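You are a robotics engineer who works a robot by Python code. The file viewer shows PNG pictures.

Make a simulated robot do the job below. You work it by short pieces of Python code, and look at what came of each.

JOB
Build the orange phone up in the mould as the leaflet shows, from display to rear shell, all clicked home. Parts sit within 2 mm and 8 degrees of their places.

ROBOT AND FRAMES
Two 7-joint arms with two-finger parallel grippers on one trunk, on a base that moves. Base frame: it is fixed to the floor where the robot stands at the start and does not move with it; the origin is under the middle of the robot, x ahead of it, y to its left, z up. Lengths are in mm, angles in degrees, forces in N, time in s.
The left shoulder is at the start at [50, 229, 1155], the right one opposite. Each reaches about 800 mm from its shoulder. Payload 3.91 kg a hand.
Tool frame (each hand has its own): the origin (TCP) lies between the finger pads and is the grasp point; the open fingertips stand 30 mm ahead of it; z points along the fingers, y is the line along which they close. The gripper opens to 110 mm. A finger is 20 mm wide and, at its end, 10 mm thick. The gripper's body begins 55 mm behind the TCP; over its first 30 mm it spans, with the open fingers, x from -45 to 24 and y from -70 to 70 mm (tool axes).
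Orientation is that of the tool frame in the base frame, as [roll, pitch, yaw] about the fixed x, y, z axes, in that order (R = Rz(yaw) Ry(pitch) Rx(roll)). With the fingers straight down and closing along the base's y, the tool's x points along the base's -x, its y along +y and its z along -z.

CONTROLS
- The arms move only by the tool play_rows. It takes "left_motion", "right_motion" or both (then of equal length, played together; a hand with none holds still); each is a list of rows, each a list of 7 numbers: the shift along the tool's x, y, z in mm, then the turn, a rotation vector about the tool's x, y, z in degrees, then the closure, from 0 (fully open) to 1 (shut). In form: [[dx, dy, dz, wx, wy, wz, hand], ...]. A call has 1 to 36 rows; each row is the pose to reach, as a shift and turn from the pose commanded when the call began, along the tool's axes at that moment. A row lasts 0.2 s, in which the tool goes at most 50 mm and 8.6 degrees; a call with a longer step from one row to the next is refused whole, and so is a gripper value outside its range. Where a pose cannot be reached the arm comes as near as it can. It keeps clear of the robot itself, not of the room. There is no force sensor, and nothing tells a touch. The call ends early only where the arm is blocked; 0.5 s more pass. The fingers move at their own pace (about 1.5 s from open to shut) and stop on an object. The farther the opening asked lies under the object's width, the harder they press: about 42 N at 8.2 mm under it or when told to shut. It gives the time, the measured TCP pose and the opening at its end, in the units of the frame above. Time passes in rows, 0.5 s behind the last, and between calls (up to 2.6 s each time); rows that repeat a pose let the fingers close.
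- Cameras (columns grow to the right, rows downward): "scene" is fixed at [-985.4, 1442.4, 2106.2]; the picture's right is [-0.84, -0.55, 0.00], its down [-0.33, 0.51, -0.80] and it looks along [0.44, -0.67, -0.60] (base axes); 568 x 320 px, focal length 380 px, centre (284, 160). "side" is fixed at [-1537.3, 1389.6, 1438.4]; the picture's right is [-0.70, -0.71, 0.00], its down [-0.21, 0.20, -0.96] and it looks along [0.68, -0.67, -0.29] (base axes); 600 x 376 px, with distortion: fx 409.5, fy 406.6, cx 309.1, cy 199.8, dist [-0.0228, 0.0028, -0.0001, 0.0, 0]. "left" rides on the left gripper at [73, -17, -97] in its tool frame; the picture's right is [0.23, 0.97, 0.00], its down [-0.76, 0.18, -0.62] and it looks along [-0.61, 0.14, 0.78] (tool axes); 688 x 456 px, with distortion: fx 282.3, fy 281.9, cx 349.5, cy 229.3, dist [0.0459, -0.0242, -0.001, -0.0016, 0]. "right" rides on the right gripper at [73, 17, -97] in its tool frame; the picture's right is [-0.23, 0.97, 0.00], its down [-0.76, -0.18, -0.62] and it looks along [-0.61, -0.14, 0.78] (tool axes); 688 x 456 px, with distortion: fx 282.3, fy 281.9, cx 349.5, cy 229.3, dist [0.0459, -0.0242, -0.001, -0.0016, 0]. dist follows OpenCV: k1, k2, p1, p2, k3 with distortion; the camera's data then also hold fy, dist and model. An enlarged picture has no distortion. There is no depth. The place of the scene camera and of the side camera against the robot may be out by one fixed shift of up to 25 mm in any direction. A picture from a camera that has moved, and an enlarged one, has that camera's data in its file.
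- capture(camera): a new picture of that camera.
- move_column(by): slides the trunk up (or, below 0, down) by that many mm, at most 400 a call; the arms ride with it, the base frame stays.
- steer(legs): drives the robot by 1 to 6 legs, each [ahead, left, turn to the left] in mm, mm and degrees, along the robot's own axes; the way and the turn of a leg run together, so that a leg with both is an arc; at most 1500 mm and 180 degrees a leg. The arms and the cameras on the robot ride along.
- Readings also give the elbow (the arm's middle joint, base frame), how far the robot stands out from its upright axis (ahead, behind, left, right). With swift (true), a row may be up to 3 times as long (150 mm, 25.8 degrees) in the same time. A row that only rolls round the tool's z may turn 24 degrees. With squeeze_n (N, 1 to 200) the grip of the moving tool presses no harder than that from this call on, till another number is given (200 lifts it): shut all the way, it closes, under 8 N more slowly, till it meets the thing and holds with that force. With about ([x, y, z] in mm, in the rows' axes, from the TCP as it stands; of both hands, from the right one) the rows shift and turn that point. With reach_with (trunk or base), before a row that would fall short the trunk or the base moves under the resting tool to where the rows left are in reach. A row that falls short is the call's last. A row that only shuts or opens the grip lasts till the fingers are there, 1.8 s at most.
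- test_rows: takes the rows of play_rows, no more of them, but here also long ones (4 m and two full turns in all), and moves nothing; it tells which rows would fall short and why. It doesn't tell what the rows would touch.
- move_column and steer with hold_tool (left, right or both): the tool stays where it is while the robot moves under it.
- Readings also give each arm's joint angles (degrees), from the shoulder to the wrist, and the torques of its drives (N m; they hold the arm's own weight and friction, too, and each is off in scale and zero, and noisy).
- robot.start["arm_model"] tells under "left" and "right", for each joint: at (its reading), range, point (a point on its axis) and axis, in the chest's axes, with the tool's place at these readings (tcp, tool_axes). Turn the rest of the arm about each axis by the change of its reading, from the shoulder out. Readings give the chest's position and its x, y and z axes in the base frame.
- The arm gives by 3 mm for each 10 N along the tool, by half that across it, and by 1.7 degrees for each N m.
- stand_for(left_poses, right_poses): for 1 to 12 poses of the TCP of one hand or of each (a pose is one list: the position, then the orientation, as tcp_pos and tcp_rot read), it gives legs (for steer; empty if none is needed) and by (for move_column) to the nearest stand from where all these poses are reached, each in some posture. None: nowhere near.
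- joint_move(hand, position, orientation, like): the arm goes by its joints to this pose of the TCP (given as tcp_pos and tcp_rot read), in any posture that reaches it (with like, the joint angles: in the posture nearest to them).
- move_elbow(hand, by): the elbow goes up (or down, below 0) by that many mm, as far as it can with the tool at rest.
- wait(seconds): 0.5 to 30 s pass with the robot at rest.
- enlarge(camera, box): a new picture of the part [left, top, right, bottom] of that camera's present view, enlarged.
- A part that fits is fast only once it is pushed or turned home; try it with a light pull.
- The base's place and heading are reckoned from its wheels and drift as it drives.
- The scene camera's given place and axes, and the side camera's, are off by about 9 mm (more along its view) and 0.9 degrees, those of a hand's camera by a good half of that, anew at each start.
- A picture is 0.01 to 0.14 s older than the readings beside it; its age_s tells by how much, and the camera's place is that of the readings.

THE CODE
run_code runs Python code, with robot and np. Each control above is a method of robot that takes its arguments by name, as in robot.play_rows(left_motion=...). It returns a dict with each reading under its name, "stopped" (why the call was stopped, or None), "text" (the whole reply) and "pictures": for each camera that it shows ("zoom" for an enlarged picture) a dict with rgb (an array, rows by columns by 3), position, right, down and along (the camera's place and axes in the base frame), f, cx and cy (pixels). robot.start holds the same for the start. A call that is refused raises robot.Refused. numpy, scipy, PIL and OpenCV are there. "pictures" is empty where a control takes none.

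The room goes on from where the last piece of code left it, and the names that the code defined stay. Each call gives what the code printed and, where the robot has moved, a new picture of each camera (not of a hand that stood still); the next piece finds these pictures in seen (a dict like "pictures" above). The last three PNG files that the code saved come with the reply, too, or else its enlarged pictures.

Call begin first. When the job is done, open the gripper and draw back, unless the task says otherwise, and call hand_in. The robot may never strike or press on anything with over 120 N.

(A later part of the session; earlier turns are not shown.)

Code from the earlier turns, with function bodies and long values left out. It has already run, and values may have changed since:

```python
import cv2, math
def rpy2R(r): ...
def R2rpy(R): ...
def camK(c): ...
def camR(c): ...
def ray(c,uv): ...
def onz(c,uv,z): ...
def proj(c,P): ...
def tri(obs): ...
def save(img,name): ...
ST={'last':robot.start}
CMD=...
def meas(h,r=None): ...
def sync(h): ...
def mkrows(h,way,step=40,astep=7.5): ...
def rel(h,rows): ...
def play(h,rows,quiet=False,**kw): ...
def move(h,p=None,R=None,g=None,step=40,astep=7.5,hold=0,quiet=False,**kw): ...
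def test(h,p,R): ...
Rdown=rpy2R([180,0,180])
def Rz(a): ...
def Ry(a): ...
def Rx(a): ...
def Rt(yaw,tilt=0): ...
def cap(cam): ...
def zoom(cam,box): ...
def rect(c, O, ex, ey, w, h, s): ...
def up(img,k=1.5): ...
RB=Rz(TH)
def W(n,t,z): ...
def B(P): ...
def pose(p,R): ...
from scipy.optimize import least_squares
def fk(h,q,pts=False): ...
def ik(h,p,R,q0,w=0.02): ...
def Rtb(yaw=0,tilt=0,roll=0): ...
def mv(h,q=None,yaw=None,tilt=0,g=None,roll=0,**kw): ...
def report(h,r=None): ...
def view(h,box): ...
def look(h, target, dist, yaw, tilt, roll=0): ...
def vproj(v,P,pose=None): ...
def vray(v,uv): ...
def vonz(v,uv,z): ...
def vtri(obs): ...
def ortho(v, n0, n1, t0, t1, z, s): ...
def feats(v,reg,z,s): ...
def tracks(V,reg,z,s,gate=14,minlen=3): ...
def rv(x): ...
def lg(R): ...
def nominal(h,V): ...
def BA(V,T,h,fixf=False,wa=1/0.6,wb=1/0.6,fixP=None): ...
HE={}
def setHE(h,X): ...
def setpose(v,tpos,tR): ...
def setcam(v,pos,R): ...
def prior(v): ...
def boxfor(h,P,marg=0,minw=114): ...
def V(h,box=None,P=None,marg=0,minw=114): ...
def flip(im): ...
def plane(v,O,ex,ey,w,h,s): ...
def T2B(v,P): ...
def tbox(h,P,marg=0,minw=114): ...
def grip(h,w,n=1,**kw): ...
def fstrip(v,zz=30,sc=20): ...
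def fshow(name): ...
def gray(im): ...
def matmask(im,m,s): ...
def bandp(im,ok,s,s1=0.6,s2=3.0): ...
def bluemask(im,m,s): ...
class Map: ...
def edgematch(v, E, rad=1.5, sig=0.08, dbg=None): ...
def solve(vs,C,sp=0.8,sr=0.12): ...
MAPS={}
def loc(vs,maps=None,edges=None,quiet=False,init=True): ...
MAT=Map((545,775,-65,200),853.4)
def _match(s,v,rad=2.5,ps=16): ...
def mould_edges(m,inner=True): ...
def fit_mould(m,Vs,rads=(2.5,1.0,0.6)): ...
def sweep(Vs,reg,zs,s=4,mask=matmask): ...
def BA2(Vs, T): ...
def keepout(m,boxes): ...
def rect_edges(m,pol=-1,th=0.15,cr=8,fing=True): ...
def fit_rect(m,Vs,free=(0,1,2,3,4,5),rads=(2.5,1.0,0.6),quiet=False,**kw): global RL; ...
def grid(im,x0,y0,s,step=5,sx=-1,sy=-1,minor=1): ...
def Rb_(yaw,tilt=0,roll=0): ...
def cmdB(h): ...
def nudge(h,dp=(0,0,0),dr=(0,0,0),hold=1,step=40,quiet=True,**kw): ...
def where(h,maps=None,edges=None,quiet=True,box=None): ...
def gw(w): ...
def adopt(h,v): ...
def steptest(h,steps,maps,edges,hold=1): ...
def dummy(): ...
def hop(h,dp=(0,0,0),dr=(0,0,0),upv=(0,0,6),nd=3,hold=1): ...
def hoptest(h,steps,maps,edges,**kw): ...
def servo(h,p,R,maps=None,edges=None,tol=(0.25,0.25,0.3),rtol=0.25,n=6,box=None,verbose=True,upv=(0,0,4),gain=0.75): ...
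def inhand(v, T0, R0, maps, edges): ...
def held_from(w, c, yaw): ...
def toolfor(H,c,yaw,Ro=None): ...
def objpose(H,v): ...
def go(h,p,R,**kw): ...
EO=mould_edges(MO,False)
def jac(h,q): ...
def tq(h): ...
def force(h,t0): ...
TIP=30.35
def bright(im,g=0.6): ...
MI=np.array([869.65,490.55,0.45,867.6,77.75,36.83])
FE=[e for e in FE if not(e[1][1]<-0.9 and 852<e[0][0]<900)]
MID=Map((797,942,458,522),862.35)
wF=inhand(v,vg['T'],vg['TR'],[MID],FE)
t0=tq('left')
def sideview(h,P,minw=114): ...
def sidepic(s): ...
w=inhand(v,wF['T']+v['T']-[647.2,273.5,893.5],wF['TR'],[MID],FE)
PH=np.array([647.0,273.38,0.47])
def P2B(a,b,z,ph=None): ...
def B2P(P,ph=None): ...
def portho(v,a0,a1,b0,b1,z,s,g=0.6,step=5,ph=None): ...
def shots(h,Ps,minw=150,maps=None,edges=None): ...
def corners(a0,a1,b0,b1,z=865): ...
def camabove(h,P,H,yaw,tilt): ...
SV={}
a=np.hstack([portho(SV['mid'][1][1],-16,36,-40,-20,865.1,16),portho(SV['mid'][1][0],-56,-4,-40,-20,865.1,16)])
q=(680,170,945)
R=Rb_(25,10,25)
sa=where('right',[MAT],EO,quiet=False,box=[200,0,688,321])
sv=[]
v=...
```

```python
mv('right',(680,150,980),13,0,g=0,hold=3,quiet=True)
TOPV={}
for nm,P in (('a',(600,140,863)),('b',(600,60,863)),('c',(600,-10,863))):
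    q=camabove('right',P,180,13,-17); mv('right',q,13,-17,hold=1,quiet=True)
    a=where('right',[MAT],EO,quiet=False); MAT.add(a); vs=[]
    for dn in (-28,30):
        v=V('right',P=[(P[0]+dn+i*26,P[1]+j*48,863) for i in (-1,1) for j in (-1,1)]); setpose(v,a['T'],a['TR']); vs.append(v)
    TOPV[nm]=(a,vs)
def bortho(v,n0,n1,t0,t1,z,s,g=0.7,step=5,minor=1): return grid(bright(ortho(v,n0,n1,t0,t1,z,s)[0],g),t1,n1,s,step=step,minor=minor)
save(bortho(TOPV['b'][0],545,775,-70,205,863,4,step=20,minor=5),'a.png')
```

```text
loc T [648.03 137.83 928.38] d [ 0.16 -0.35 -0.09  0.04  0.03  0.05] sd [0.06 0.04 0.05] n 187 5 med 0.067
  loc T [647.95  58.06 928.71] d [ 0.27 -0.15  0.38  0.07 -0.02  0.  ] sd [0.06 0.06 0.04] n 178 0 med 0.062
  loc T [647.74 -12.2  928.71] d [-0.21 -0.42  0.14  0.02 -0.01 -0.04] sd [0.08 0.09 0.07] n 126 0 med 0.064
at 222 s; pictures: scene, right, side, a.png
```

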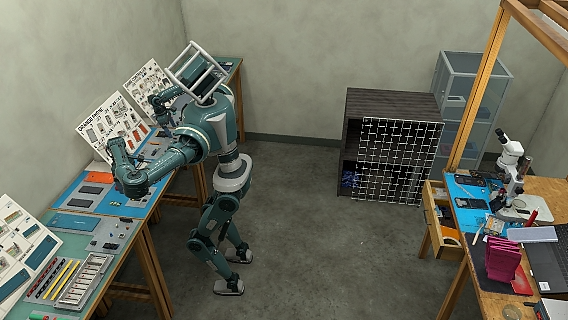

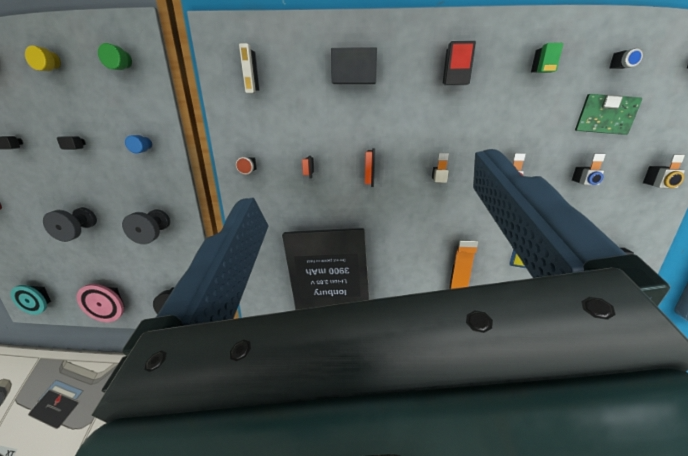

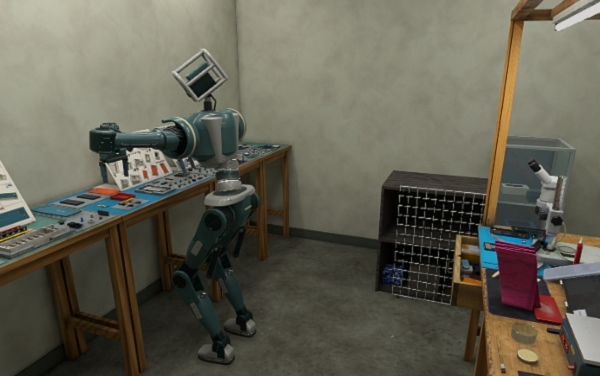

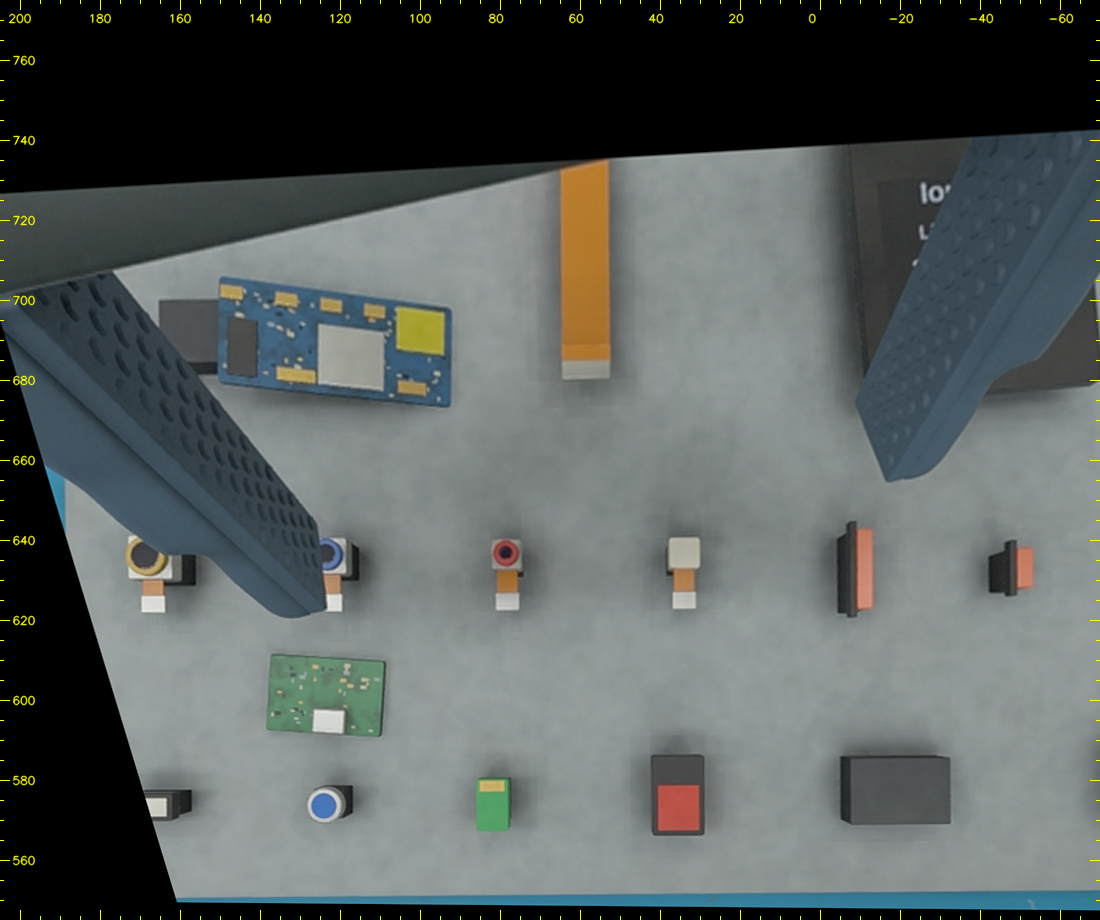

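```python
old=MAT; MAT=Map((545,775,-110,200),853.4); MAT.A[:,:old.A.shape[1]]=old.A; MAT.Wt[:,:old.A.shape[1]]=old.Wt; MAPS['mat']=MAT
MAT.add(TOPV['c'][0])
PP=dict(ant=(578,-68),spk=(576.5,35.5),jack=(574,81),mot=(574,123),ear=(573,165),grn=(601.5,123.5),gold=(634,167),blue=(634,122),red=(634,78),white=(634,34),vol=(633,-10),pwr=(633,-48),fp=(632,-85))
q=(610,175,945); R=Rb_(-90,25); print(q+R@HE['right'][0],test('right',W(*q),RB@R))
mv('right',(630,100,975),-30,0,quiet=True); go('right',q,R,hold=1,quiet=True)
a=where('right',[MAT],[],quiet=False); OB={}
for nm in ('grn','mot','jack','spk','ear','gold','blue','red','white'):
    v=V('right',P=[(*PP[nm],862)]); setpose(v,a['T'],a['TR']); OB[nm]=v
def crop(v,P,w=340,h=280,k=1):
    u=vproj(v,P); M=np.array([[-k,0,w/2+k*u[0]],[0,-k,h/2+k*u[1]]]); return bright(cv2.warpAffine(v['rgb'],M,(w,h),flags=cv2.INTER_CUBIC),0.7)
ims=[crop(OB[nm],(*PP[nm],859 if nm!='grn' else 855),k=1.0 if nm=='grn' else 1.5) for nm in OB]
save(np.vstack([np.hstack(ims[i:i+3]) for i in (0,3,6)]),'a.png')
```

```text
[621.96 285.43 999.87] every row is in reach
  loc T [610.79 174.13 945.25] d [-0.92  0.74  0.26  0.14  0.1  -0.07] sd [0.04 0.04 0.05] n 224 0 med 0.086
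at 226 s; pictures: scene, right, side, a.png
```

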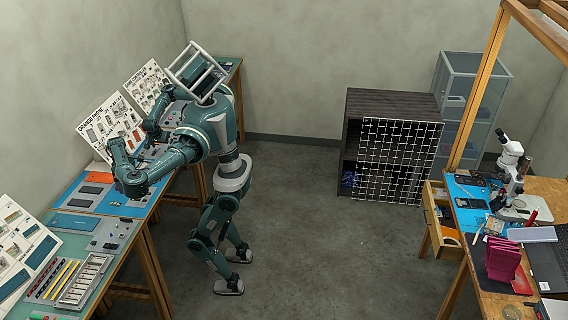

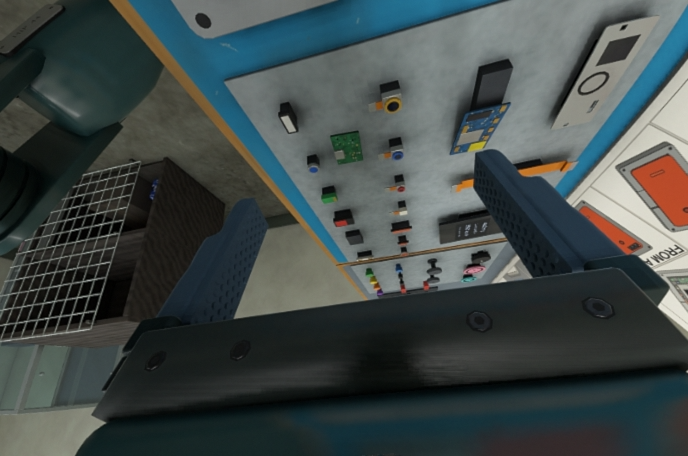

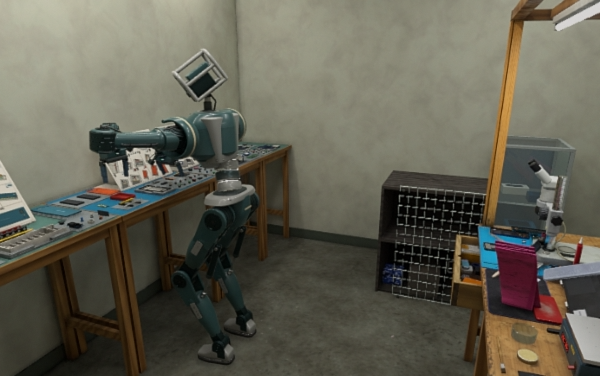

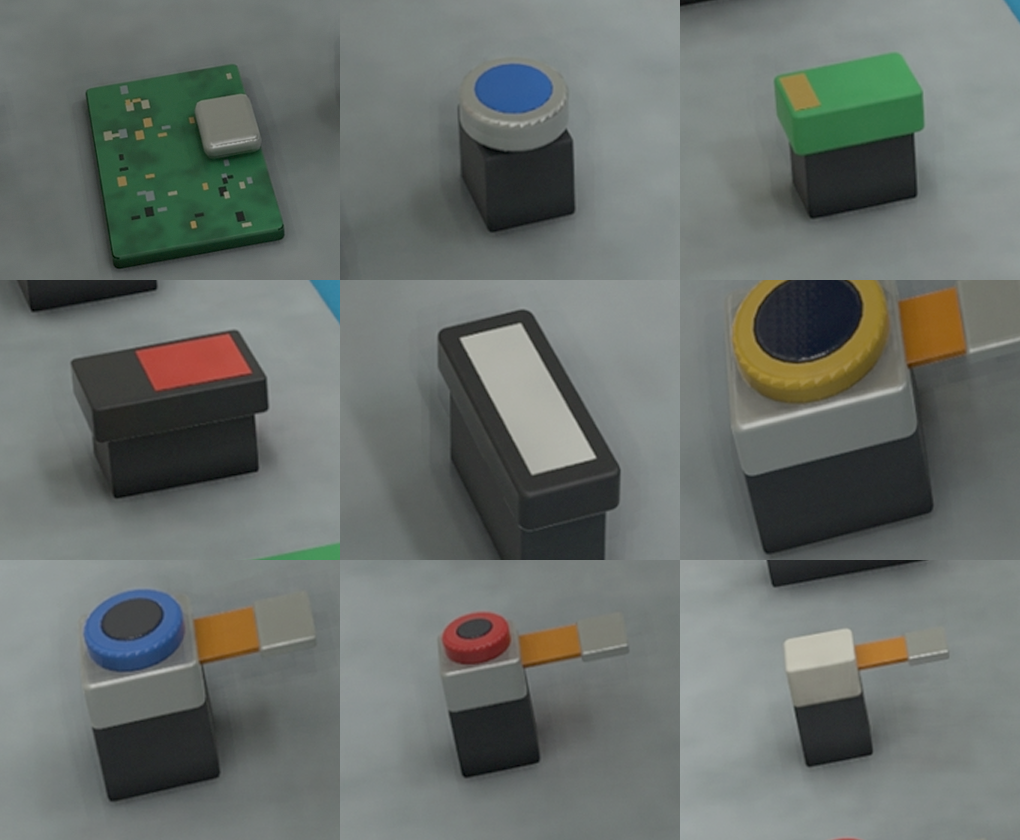

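```python
def topv(nm):
    n,t=PP[nm]; k='a' if t>100 else ('b' if t>15 else 'c'); return TOPV[k][1][0 if n<598 else 1]
def tile(nm,z,hn=12,ht=9,s=16,v=None):
    n,t=np.round(PP[nm]); return bortho(v or topv(nm),n-hn,n+hn,t-ht,t+ht,z,s)
save(np.hstack([tile('spk',865.5),tile('jack',866),tile('mot',864.5),tile('ear',865)]),'a.png')
save(np.hstack([tile('grn',854.6,13,18,16,TOPV['a'][1][1]),tile('grn',854.6,13,18,16,TOPV['a'][1][0])]),'b.png')
```

```text
at 226 s; pictures: a.png, b.png
```

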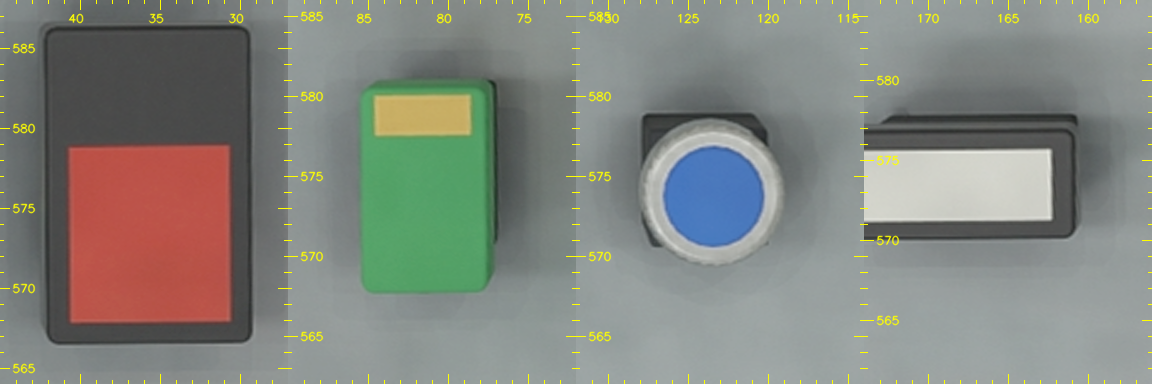

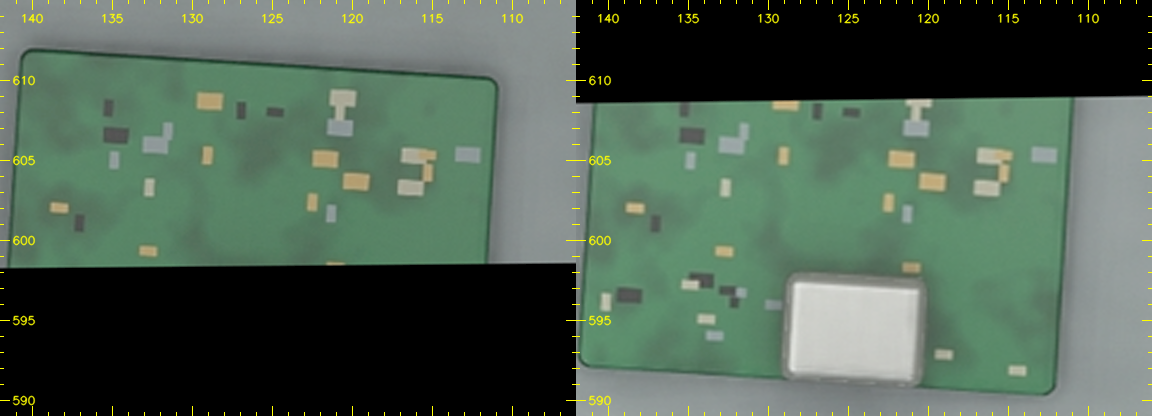

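```python
def face(v,n,t,z0,z1,hn,s=18,g=0.6): return grid(bright(plane(v,(n+hn,t,z1),(-1,0,0),(0,0,-1),2*hn,z1-z0,s),g),n+hn,z1,s)
a=np.hstack([face(OB['spk'],576,42.2,852,870,12),face(OB['jack'],574,85.2,852,870,8),face(OB['mot'],574,127.9,852,870,6),face(OB['ear'],574,175.7,852,870,6)])
b=np.hstack([face(OB['grn'],601,141.4,850,862,13,s=22),face(OB['grn'],596,129.1,850,862,12,s=22)])
save(a,'a.png');save(b,'b.png')
```

```text
at 226 s; pictures: a.png, b.png
```

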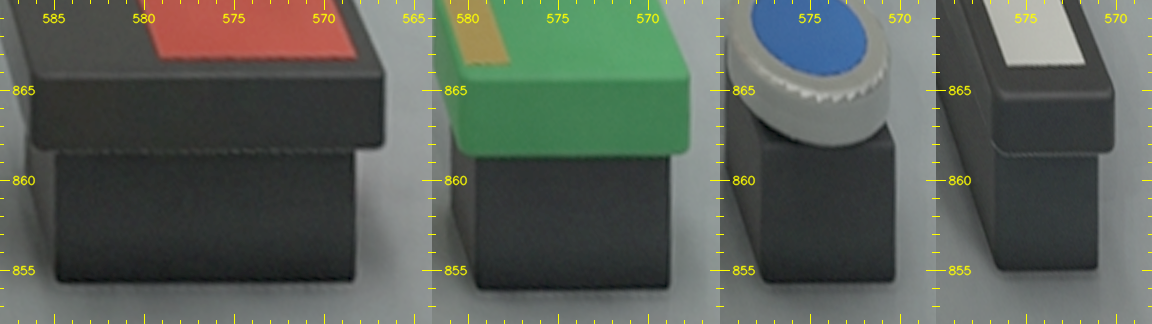

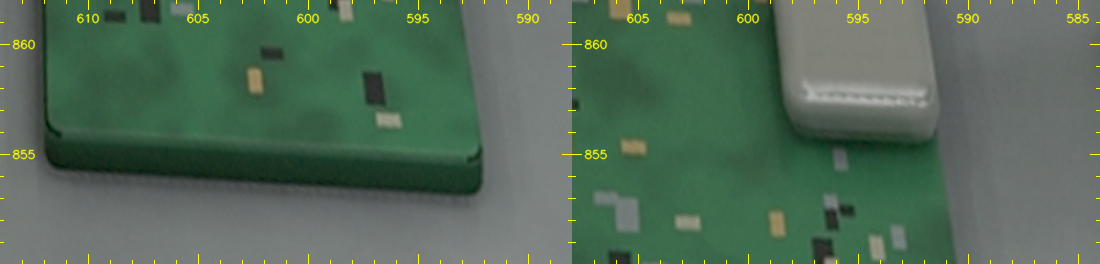

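```python
PK=dict(gold=(69.25,25.0,11.7,11.7),blue=(69.25,12.5,9.7,9.7),red=(69.25,2.0,8.2,8.2),white=(69.25,-8.5,8.2,8.2),ear=(70.25,-24.0,7.7,15.7),main=(48.75,0,26.7,56.7),
 bat=(-7.7,2.0,83.7,58.7),spk=(-62.2,25.5,20.7,13.7),grn=(-62.2,2.0,20.7,30.7),mot=(-56.2,-18.5,9.7,9.7),jack=(-66.7,-28,13.7,8.7),ant=(-33.7,-31.1,24.7,5.7))
FILLED=set(); ZF,ZD,ZR=863.35,865.05,868.2
def pocket_pts(names=None):
    out=[]
    for nm,(a,b,La,Lb) in PK.items():
        if (names is None and nm in FILLED) or (names is not None and nm not in names): continue
        for ax,(L,M) in enumerate(((La,Lb),(Lb,La))):
            k=max(1,int((M-3)/3))
            for sg in (1,-1):
                for u in ((np.arange(k)+.5)/k-.5)*(M-3):
                    p=np.array([a+sg*L/2,b+u]) if ax==0 else np.array([a+u,b+sg*L/2]); N=np.array([-sg,0.]) if ax==0 else np.array([0.,-sg])
                    if nm=='main' and ax==1 and p[0]>48.5: continue
                    out.append((p,N,nm))
    return out
def frame_edges(v,ph,pts,zf=None,zd=None):
    E=[];R=Rz(ph[2]); zf=ZF if zf is None else zf; zd=ZD if zd is None else zd
    for p,N,nm in pts:
        P=P2B(p[0],p[1],zd,ph); Nn=R@np.r_[N,0]
        if Nn@(v['pos']-P)>0: P[2]=zf
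        E.append((P,Nn,1,0.35,1.0,True))
    return E
def frame_obs(vs,ph,rad,pts=None):
    pts=pocket_pts() if pts is None else pts; O=[]
    for v in vs:
        E=frame_edges(v,ph,pts); dbg=[]; C=edgematch(v,E,rad,dbg=dbg)
        O+=[(pts[i][0],pts[i][1],E[i][0][2]<ZD-0.5,v['pos'],v['TR']@c[2],pts[i][2]) for (i,_),c in zip(dbg,C)]
    return O
def fit_frame(vs,ph=None,heights=False,quiet=False,pts=None):
    ph=np.array(PH if ph is None else ph,float); x=np.r_[ph,ZF,ZD] if heights else ph
    for rad in (1.2,0.5):
        O=frame_obs(vs,x[:3],rad,pts)
        if len(O)<8: print('frame: few edges',len(O)); return ph
        p=np.array([o[0] for o in O]);N=np.array([o[1] for o in O]);fl=np.array([o[2] for o in O]);c=np.array([o[3] for o in O]);d=np.array([o[4] for o in O])
        def f(x):
            z=np.where(fl,*(x[3:5] if heights else (ZF,ZD))); Q=c+d*((z-c[:,2])/d[:,2])[:,None]
            return np.r_[((((Q-[x[0],x[1],0])@Rz(x[2]))[:,:2]-p)*N).sum(1),(x[:3]-ph)*[.1,.1,.3]]
        s=least_squares(f,x,loss='cauchy',f_scale=0.15*rad/0.5); x=s.x
    if not quiet: print('  frame',x,'n',len(O),'med %.3f'%np.median(abs(s.fun)))
    if heights:
        for nm in PK:
            print(nm,[round(float(np.mean([e for o,e in zip(O,s.fun) if o[5]==nm and o[1]@n_>0.5] or [9])),2) for n_ in ([1,0],[-1,0],[0,1],[0,-1])])
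    return x
VV=[SV[k][0] for k in SV]+[v for k in SV for v in SV[k][1]]+[sa]+sv
x=fit_frame(VV,heights=True)
for v in VV[:3]+[sa]: fit_frame([v])
```

```text
frame [646.97 273.41   0.46 863.26 865.34] n 1050 med 0.048
gold [-0.1, -0.02, -0.14, 0.04]
blue [-0.08, -0.04, -0.17, 0.05]
red [-0.02, 0.06, -0.12, 0.08]
white [0.02, -0.06, -0.0, -0.02]
ear [-0.04, -0.03, -0.23, 0.1]
main [-0.0, -0.01, -0.04, 0.02]
bat [0.09, 0.03, 0.04, -0.01]
spk [-0.02, -0.05, -0.09, 0.0]
grn [0.0, -0.07, -0.04, 0.02]
mot [-0.01, -0.06, -0.03, 0.0]
jack [0.03, 0.01, -0.08, 0.05]
ant [-0.04, -0.05, -0.08, 0.04]
  frame [646.98 273.44   0.52] n 184 med 0.045
  frame [646.94 273.43   0.46] n 105 med 0.038
  frame [646.99 273.41   0.42] n 189 med 0.049
  frame [647.13 273.39   0.42] n 180 med 0.121
at 226 s; pictures: none, as the robot has not moved
```

```python
ZF,ZD=863.27,865.25
def hover(h,p,R,w,maps,edges,zs=(22,8)):
    p=np.array(p,float)
    go(h,p+[0,0,zs[0]],R,g=gw(w),hold=3,quiet=True)
    for z in zs[1:]:
        v=where(h,maps,edges); adopt(h,v); go(h,p+[0,0,z],R,step=6,hold=1,quiet=True)
    v=where(h,maps,edges); print('  hover',v['T'],'e',p+[0,0,zs[-1]]-v['T'],lg(R@v['TR'].T),'w',ST['last'][h+'_grip_width']); adopt(h,v)
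    return v
def tipview(h,a,P=(0,0,30),minw=114):
    v=V(h,tbox(h,[P],minw=minw)); setpose(v,a['T'],a['TR']); return v
def tortho(v,z,hx=14,hy=14,s=18,g=0.7,cx=0,cy=0):
    # tool-plane view: up = -x, left = +y
    return grid(bright(plane(v,T2B(v,(cx-hx,cy+hy,z)),-v['TR'][:,1],v['TR'][:,0],2*hy,2*hx,s),g),cy+hy,cx-hx,s,sy=1)
mv('right',(620,130,975),-20,0,quiet=True)
pg=np.array([600.6,124.6,886.25]); Rg=Rb_(-3.55)
v=hover('right',pg,Rg,15,[MAT],[],zs=(30,8))
go('right',pg+[0,0,0.5],Rg,step=3,hold=1,quiet=True)
v=servo('right',pg,Rg,[MAT],[],tol=(0.4,0.25,0.25),rtol=0.5,gain=0.6,upv=(0,0,3))
z=tipview('right',v,(3,0,30)); save(np.hstack([tortho(z,v['T'][2]-857.9,hy=17),tortho(z,v['T'][2]-855.2,hy=17)]),'a.png')
```

```text
hover [601.38 125.21 894.92] e [-0.78 -0.61 -0.67] [0.06 0.   0.19] w 15.2
  servo [600.1  124.87 886.17] e [ 0.5  -0.27  0.08] er [ 0.01  0.01 -0.32] cmd-T [ 0.5  -0.27  0.58]
  servo [601.09 124.47 886.48] e [-0.49  0.13 -0.23] er [ 0.06 -0.01 -0.34] cmd-T [-0.19 -0.03  0.32]
  servo [600.37 124.16 886.54] e [ 0.23  0.44 -0.29] er [ 0.04 -0.01  0.18] cmd-T [0.24 0.36 0.12]
  servo [600.32 125.29 886.46] e [ 0.28 -0.69 -0.21] er [0.07 0.03 0.2 ] cmd-T [ 0.43 -0.51  0.03]
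  servo [600.34 124.84 886.47] e [ 0.26 -0.24 -0.22] er [0.07 0.03 0.18] cmd-T [ 0.57 -0.47 -0.11]
at 237 s; pictures: scene, right, side, a.png
```

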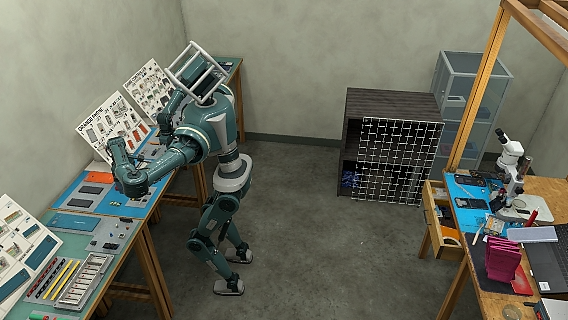

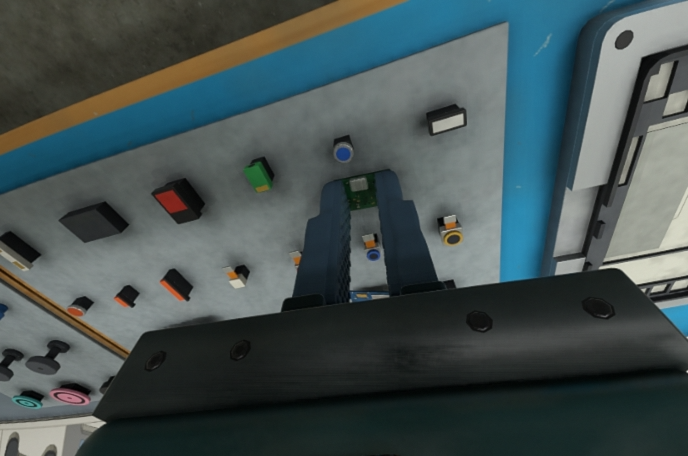

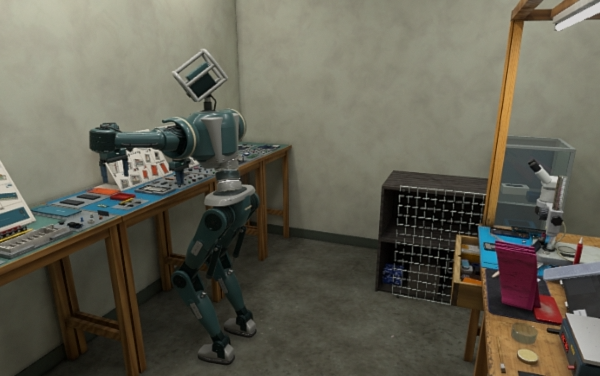

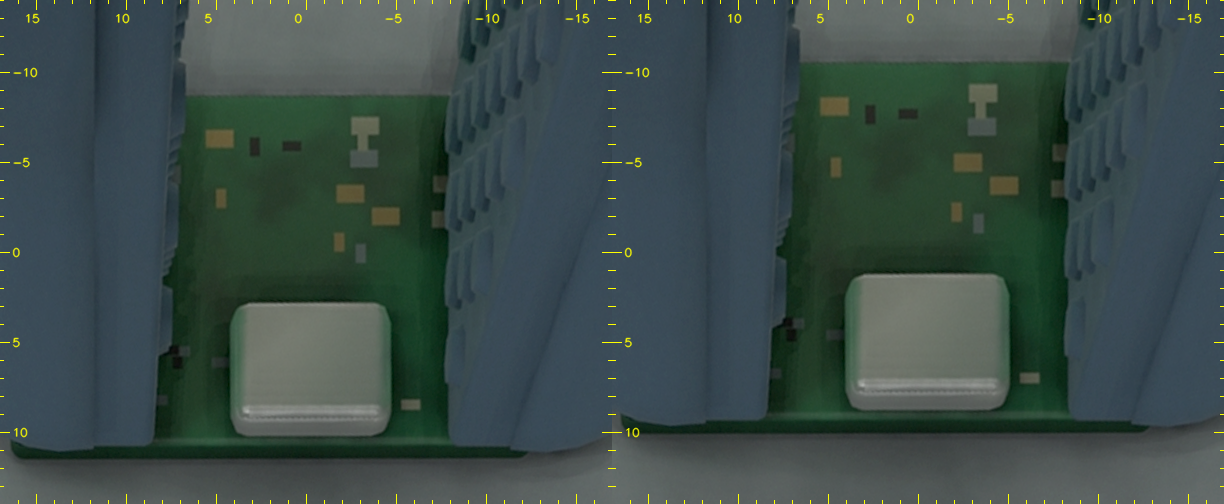

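```python
def close(h,F=5,n=6):
    r=move(h,g=1.0,hold=n,quiet=True,squeeze_n=F); print('  closed w',r[h+'_grip_width']); return r
close('right',5)
va=where('right',[MAT],[]); za=tipview('right',va,(3,0,30)); print(va['T'])
nudge('right',(0,0,8),step=3)
vb=where('right',[MAT],[]); zb=tipview('right',vb,(3,0,30)); print(vb['T'],ST['last']['right_grip_width'])
zt=va['T'][2]-855.2
save(np.hstack([tortho(za,zt,hy=17),tortho(zb,zt,hy=17)]),'a.png')
```

```text
closed w 8.0
[600.22 124.74 886.29]
[600.34 124.4  893.71] 8.0
at 240 s; pictures: scene, right, side, a.png
```

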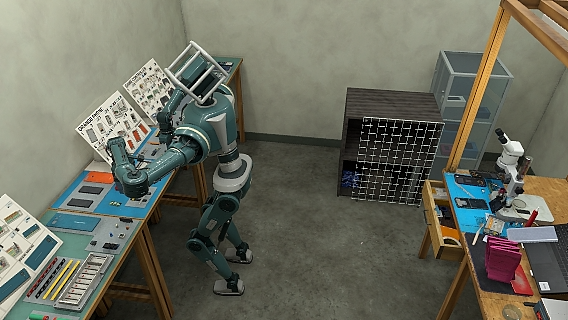

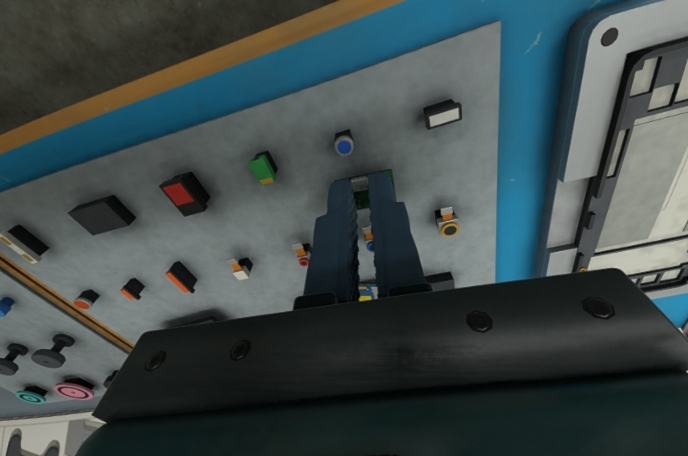

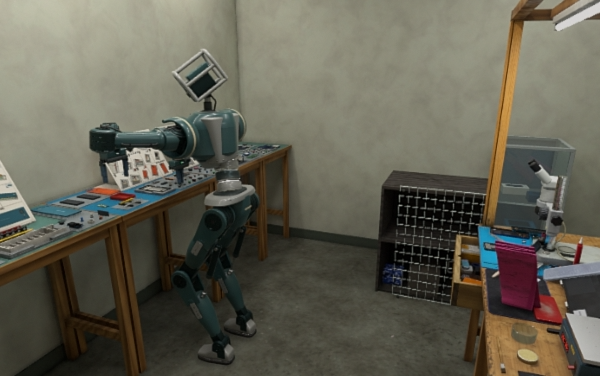

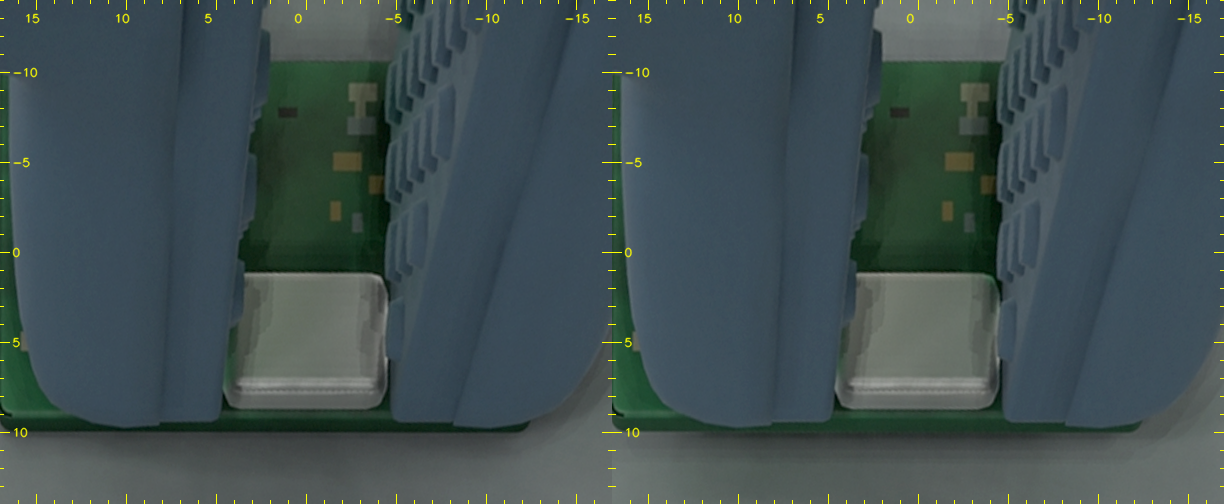

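```python
def mkH(x,y,z,yaw=0): return np.array([x,y,z],float), Rdown.T@Rz(yaw)
def track(v,quiet=False):
    global PH
    PH=fit_frame([v],quiet=quiet); return PH
def ppose(H,v):
    c,r=objpose(H,v); return B2P(c), r-[0,0,PH[2]]
def target(H,a,b,z,yaw=0,Ro=None): return toolfor(H,P2B(a,b,z),PH[2]+yaw,None if Ro is None else Rz(PH[2])@Ro)
def carry(h,p,R,zt=935,above=14):
    p0,R0=cmdB(h); g=CMD[h]['g']
    rows=mkrows(h,[(W(p0[0],p0[1],max(zt,p0[2])),RB@R0,g)],15); play(h,rows,True)
    go(h,(p[0],p[1],max(zt,p[2]+above)),R,step=30,astep=7,quiet=True)
    go(h,np.array(p)+[0,0,above],R,step=12,hold=1,quiet=True)
HG=mkH(-0.72,2.1,32.7)
p,R=target(HG,-62.2,2.0,866.0)
carry('right',p,R,above=10)
v=where('right',[MAT],EO,quiet=False); track(v); adopt('right',v)
p,R=target(HG,-62.2,2.0,866.1)
go('right',p+[0,0,0.6],R,step=4,hold=1,quiet=True)
v=servo('right',p,R,[MAT],EO,tol=(0.2,0.2,0.5),rtol=0.35,gain=0.5,upv=(0,0,3),n=8)
track(v); print(ppose(HG,v))
z=tipview('right',v,(3,0,31),minw=130); save(portho(z,-80,-46,-18,22,ZD,20),'a.png')
```

```text
loc T [583.22 272.21 908.31] d [-0.15  0.37  1.16 -0.1   0.01 -0.03] sd [0.08 0.04 0.06] n 64 36 med 0.069
  frame [647.06 273.41   0.45] n 70 med 0.054
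  servo [583.69 273.27 899.15] e [ 0.45 -0.46 -0.35] er [-0.14  0.27 -0.17] cmd-T [ 0.45 -0.46  0.25]
  servo [583.98 273.16 899.67] e [ 0.16 -0.34 -0.87] er [-0.14  0.27 -0.16] cmd-T [ 0.39 -0.57 -0.44]
  servo [584.74 273.28 899.58] e [-0.6  -0.46 -0.78] er [ 0.21 -0.    0.16] cmd-T [-0.3  -0.86 -0.79]
  servo [584.76 273.28 899.05] e [-0.62 -0.46 -0.25] er [ 0.21 -0.03  0.15] cmd-T [-0.62 -1.09 -0.65]
  servo [583.7  273.05 898.52] e [ 0.44 -0.23  0.28] er [0.2  0.02 0.13] cmd-T [ 0.13 -1.09 -0.24]
  servo [584.8  272.6  898.94] e [-0.66  0.22 -0.14] er [-0.29 -0.09  0.15] cmd-T [-0.75 -0.75 -0.53]
  servo [584.19 272.48 898.74] e [-0.05  0.34  0.06] er [-0.01 -0.11 -0.14] cmd-T [-0.47 -0.53 -0.39]
  servo [584.22 272.4  898.16] e [-0.08  0.42  0.64] er [-0.02 -0.13 -0.14] cmd-T [-0.52 -0.28  0.21]
  servo [583.98 273.11 898.88] e [ 0.16 -0.29 -0.08] er [-0.01 -0.12 -0.13] cmd-T [-0.32 -0.78 -0.19]
  frame [647.05 273.42   0.44] n 51 med 0.036
(array([-62.43,   2.28, 866.18]), array([0.01, 0.12, 0.14]))
at 254 s; pictures: scene, right, side, a.png
```

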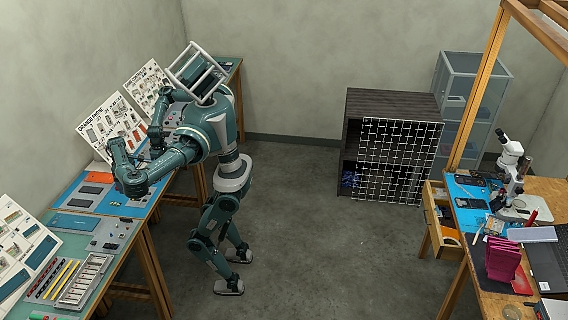

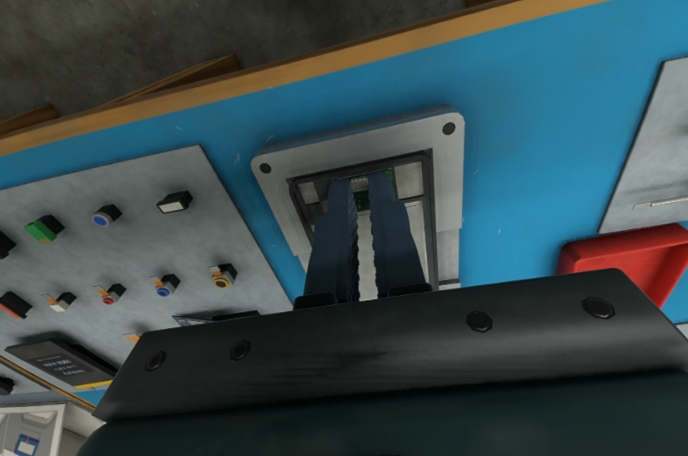

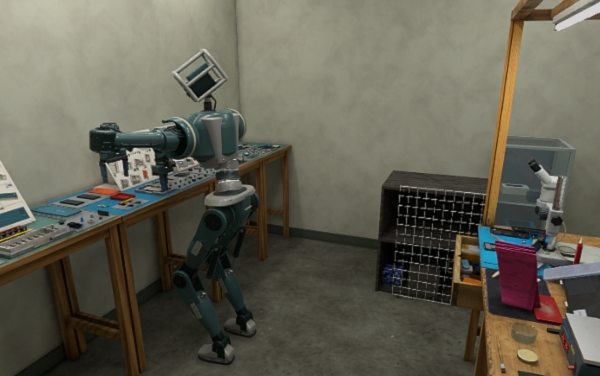

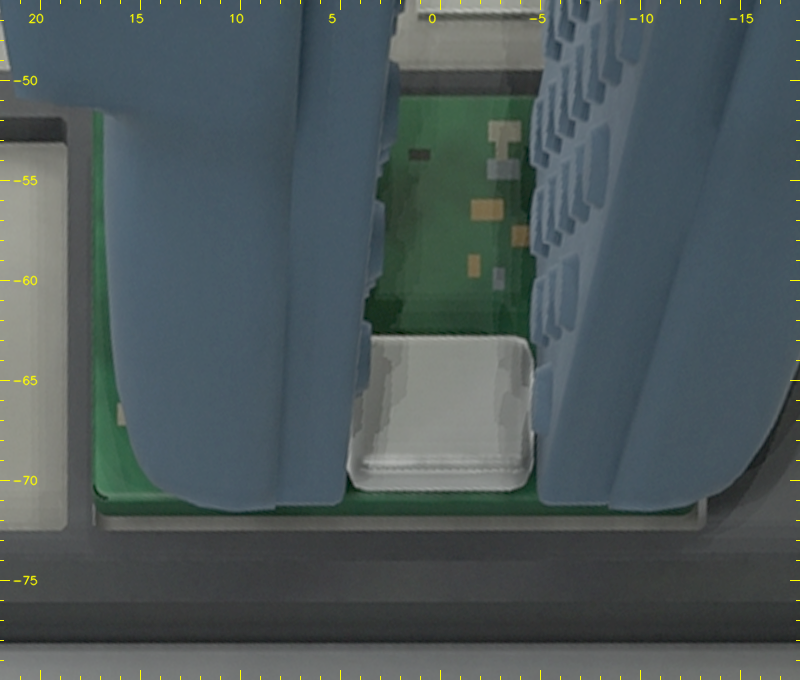

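```python
t0=tq('right')
nudge('right',(0.1,-0.1,-2.2),step=1.1)
v=where('right',[MAT],EO); track(v); print(ppose(HG,v),force('right',t0))
z=tipview('right',v,(3,0,31),minw=130); save(np.hstack([portho(z,-80,-46,-18,22,ZD,15),tortho(z,zt,hy=17,s=15,hx=17)]),'a.png')
```

```text
frame [647.02 273.44   0.46] n 45 med 0.029
(array([-62.44,   2.28, 863.96]), array([0.01, 0.08, 0.15])) [ 0.05  0.53 -0.75]
at 255 s; pictures: scene, side, a.png
```

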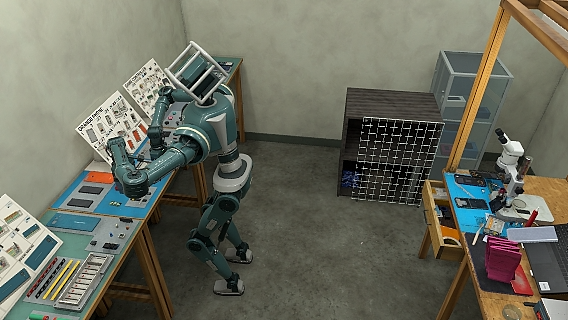

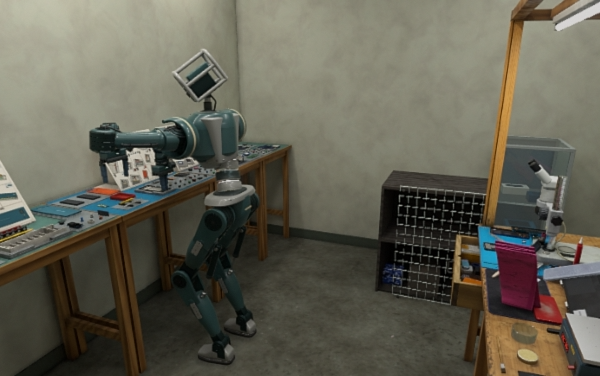

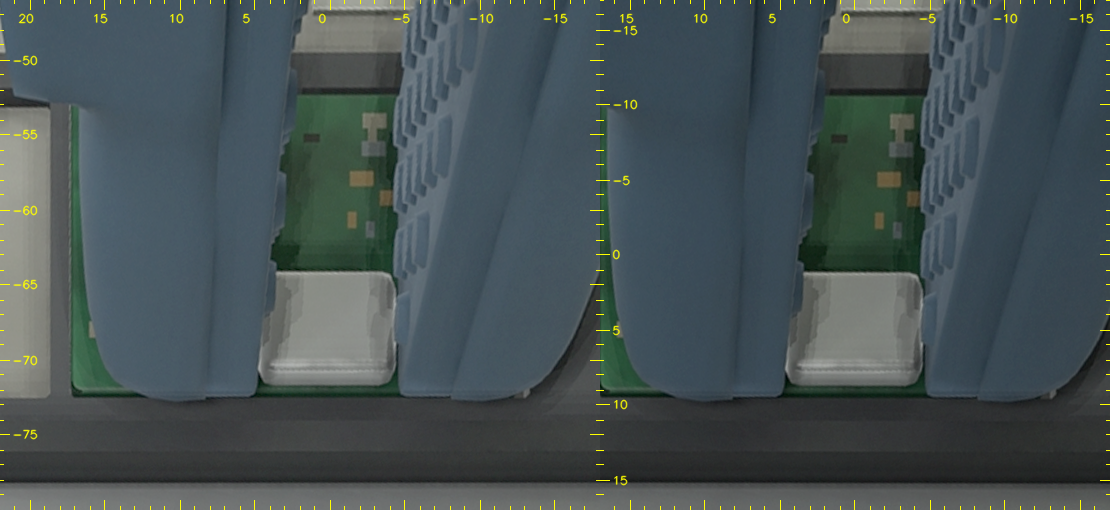

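```python
def shift_in_tool(z0,z1,zt,x0,x1,y0,y1,s=20):
    def g(v,m): return gray(plane(v,T2B(v,(x0-m,y0-m,zt)),v['TR'][:,1],v['TR'][:,0],y1-y0+2*m,x1-x0+2*m,s))
    c=cv2.matchTemplate(g(z1,3),g(z0,0),cv2.TM_CCOEFF_NORMED); y,x=np.unravel_index(np.argmax(c),c.shape)
    return np.array([y/s-3,x/s-3,c[y,x]])
for i in range(4):
    nudge('right',(0,0,-1.0),step=1.1); v=where('right',[MAT],EO); z=tipview('right',v,(3,0,30))
    print(ppose(HG,v),force('right',t0),shift_in_tool(zb,z,zt,-9,-1,-4,2))
dummy()
```

```text
(array([-62.41,   2.23, 863.32]), array([0.01, 0.1 , 0.13])) [ 0.27  0.67 -0.54] [-0.2  -0.05  0.94]
(array([-62.36,   2.24, 863.27]), array([0.02, 0.11, 0.14])) [0.09 0.47 0.97] [-0.25 -0.05  0.94]
(array([-62.41,   2.28, 863.12]), array([0.03, 0.08, 0.14])) [0.07 0.08 3.36] [-0.35 -0.05  0.94]
(array([-62.35,   2.32, 862.95]), array([0.05, 0.09, 0.14])) [-0.07 -0.28  5.47] [-0.4  -0.1   0.94]
at 257 s; pictures: scene, side
```

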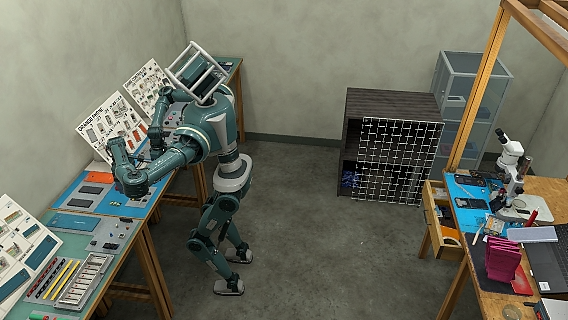

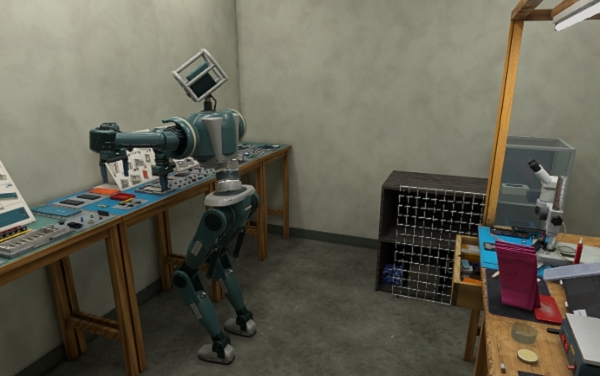

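```python
z0=tipview('right',v,(3,0,31),minw=150)
print(cmdB('right')[0],v['T'])
nudge('right',(0,0,4.8),step=1.2); v=where('right',[MAT],EO); z1=tipview('right',v,(3,0,31),minw=150)
print(ppose(HG,v),force('right',t0),shift_in_tool(z0,z1,zt,-9,-1,-4,2),ST['last']['right_grip_width'])
save(np.hstack([portho(z,-82,-46,-12,36,ZD,12) for z in (z0,z1)]),'a.png')
```

```text
[583.76 272.23 892.49] [584.   273.13 895.64]
(array([-62.44,   1.95, 864.29]), array([0.03, 0.15, 0.14])) [ 0.18  1.38 -3.16] [0.1  0.05 0.98] 8.0
at 258 s; pictures: scene, side, a.png
```

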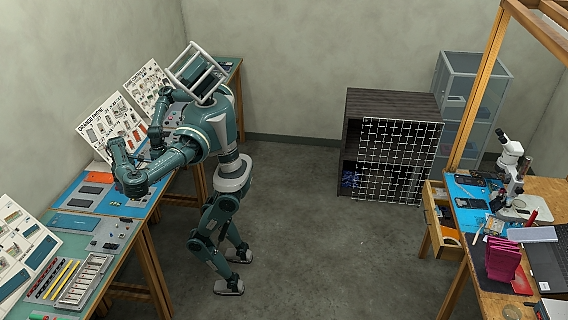

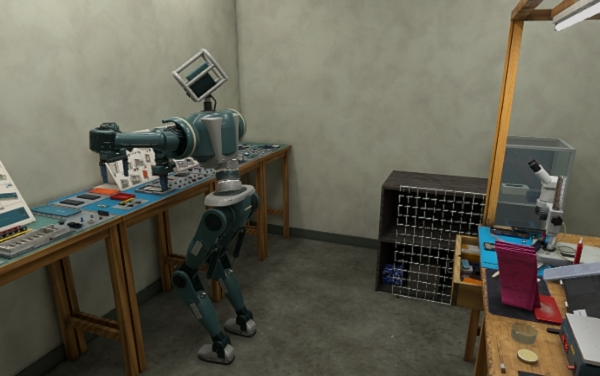

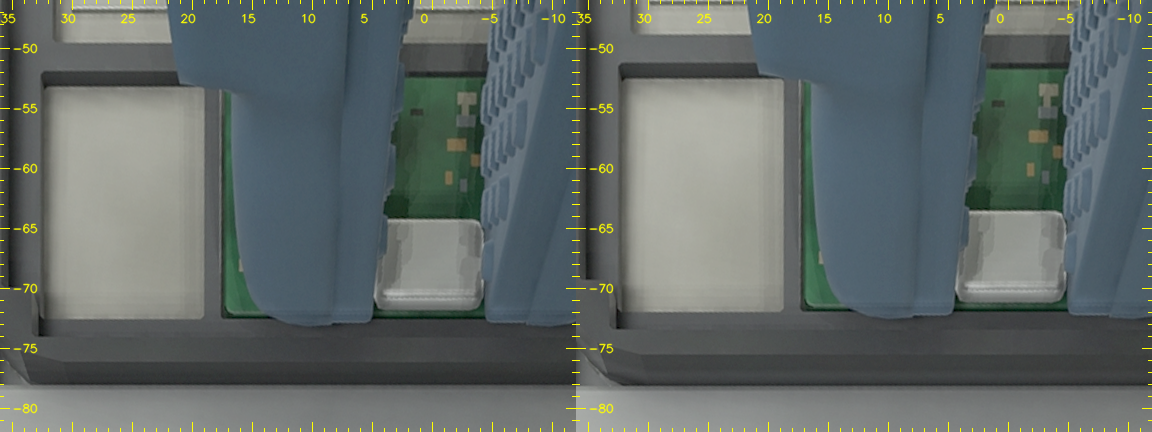

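```python
nudge('right',(0,0,-2.0),step=1.2); grip('right',14,1); nudge('right',(0,0,25),step=6)
FILLED.add('grn')
v=where('right',[MAT],EO); track(v); adopt('right',v)
grip('right',50,1)
def inspect(a0,a1,b0,b1,z,s=16,h='right',v=None):
    v=v or where(h,[MAT],EO); w=V(h,P=corners(a0,a1,b0,b1,z)); setpose(w,v['T'],v['TR']); return portho(w,a0,a1,b0,b1,z,s)
save(inspect(-78,-46,-18,36,864.9),'a.png')
```

```text
frame [647.15 273.42   0.43] n 63 med 0.057
at 262 s; pictures: scene, right, side, a.png
```

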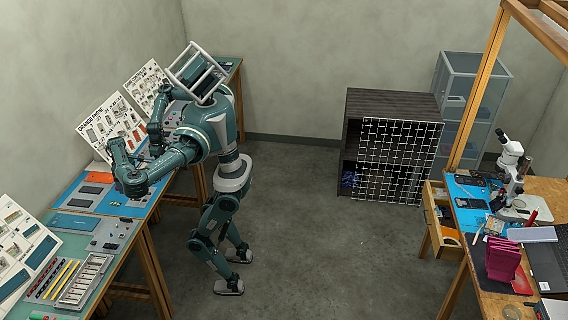

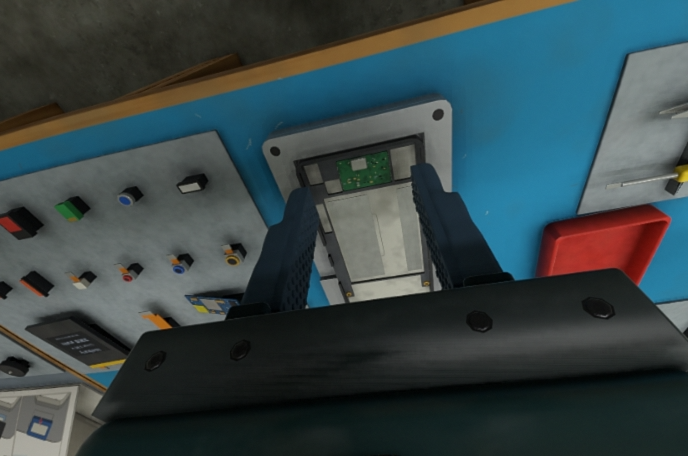

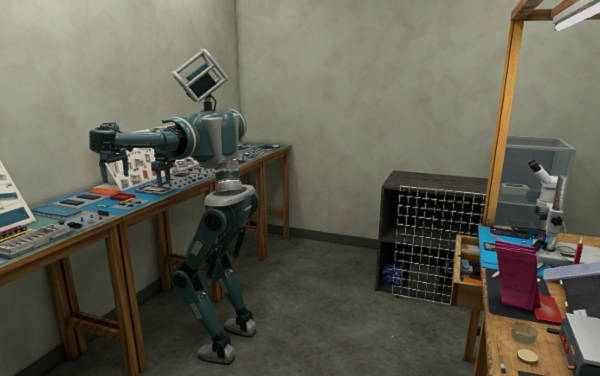

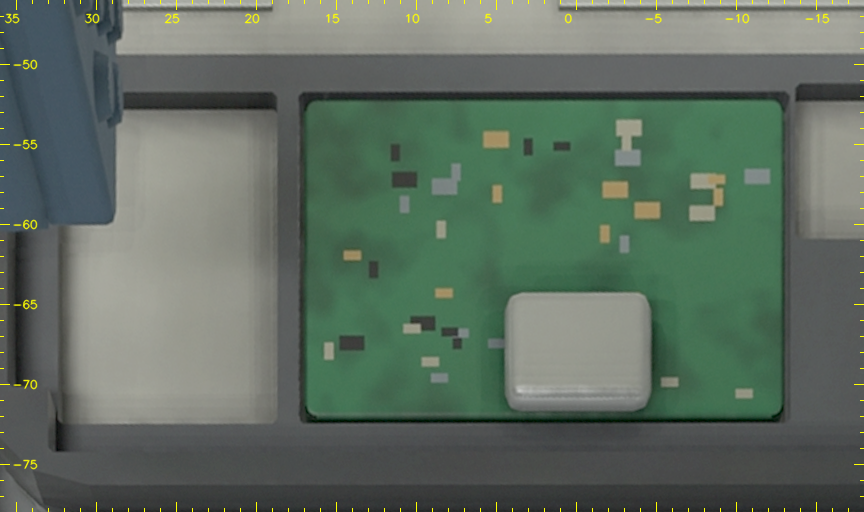

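```python
def pick(nm,c,ztop,depth,wopen,yaw=0.47,dx=0.0,F=5,tol=(0.5,0.3,0.18),h='right',maps=None,n=10,doclose=True):
    # c: centre (n,t); dx: where the part's centre sits along tool x
    maps=maps or [MAT]; R=Rb_(yaw); p=np.array([c[0],c[1],ztop-depth+TIP])-dx*R[:,0]
    p0,R0=cmdB(h); 
    if p0[2]<925: go(h,(p0[0],p0[1],930),R0,step=15,quiet=True)
    go(h,(p[0],p[1],930),R,g=gw(wopen),step=35,hold=1,quiet=True)
    hover(h,p,R,wopen,maps,[],zs=(20,6))
    go(h,p+[0,0,0.4],R,step=3,hold=1,quiet=True)
    v=servo(h,p,R,maps,[],tol=tol,rtol=0.6,gain=0.5,upv=(0,0,2.5),n=n,verbose=False)
    print('  at',v['T'],'e',p-v['T'],lg(R@v['TR'].T),'depth %.2f'%(ztop-(v['T'][2]-TIP)))
    return v
def grab(ztop,F=5,h='right',maps=None,lift=8,P=(0,0,30),hx=14,hy=14,cx=0):
    maps=maps or [MAT]; close(h,F)
    va=where(h,maps,[]); za=tipview(h,va,P)
    nudge(h,(0,0,lift),step=2.7); vb=where(h,maps,[]); zb=tipview(h,vb,P); zt=va['T'][2]-ztop
    print('  closed at',va['T'],'top at tool z %.2f'%zt,'lifted',vb['T'],'w',ST['last'][h+'_grip_width'])
    save(np.hstack([tortho(za,zt,hx,hy,cx=cx),tortho(zb,zt,hx,hy,cx=cx)]),'a.png')
    return va,za,zb,zt
v=pick('spk',(576.5,35.7),865.9,1.35,19,dx=2.0)
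z=tipview('right',v); save(tortho(z,v['T'][2]-865.9),'a.png')
```

```text
hover [578.72  35.98 899.74] e [-0.22 -0.27  1.16] [-0.11  0.06  0.07] w 20.0
  at [578.88  35.82 895.11] e [-0.38 -0.1  -0.21] [ 0.14  0.08 -0.06] depth 1.14
at 279 s; pictures: scene, right, side, a.png
```

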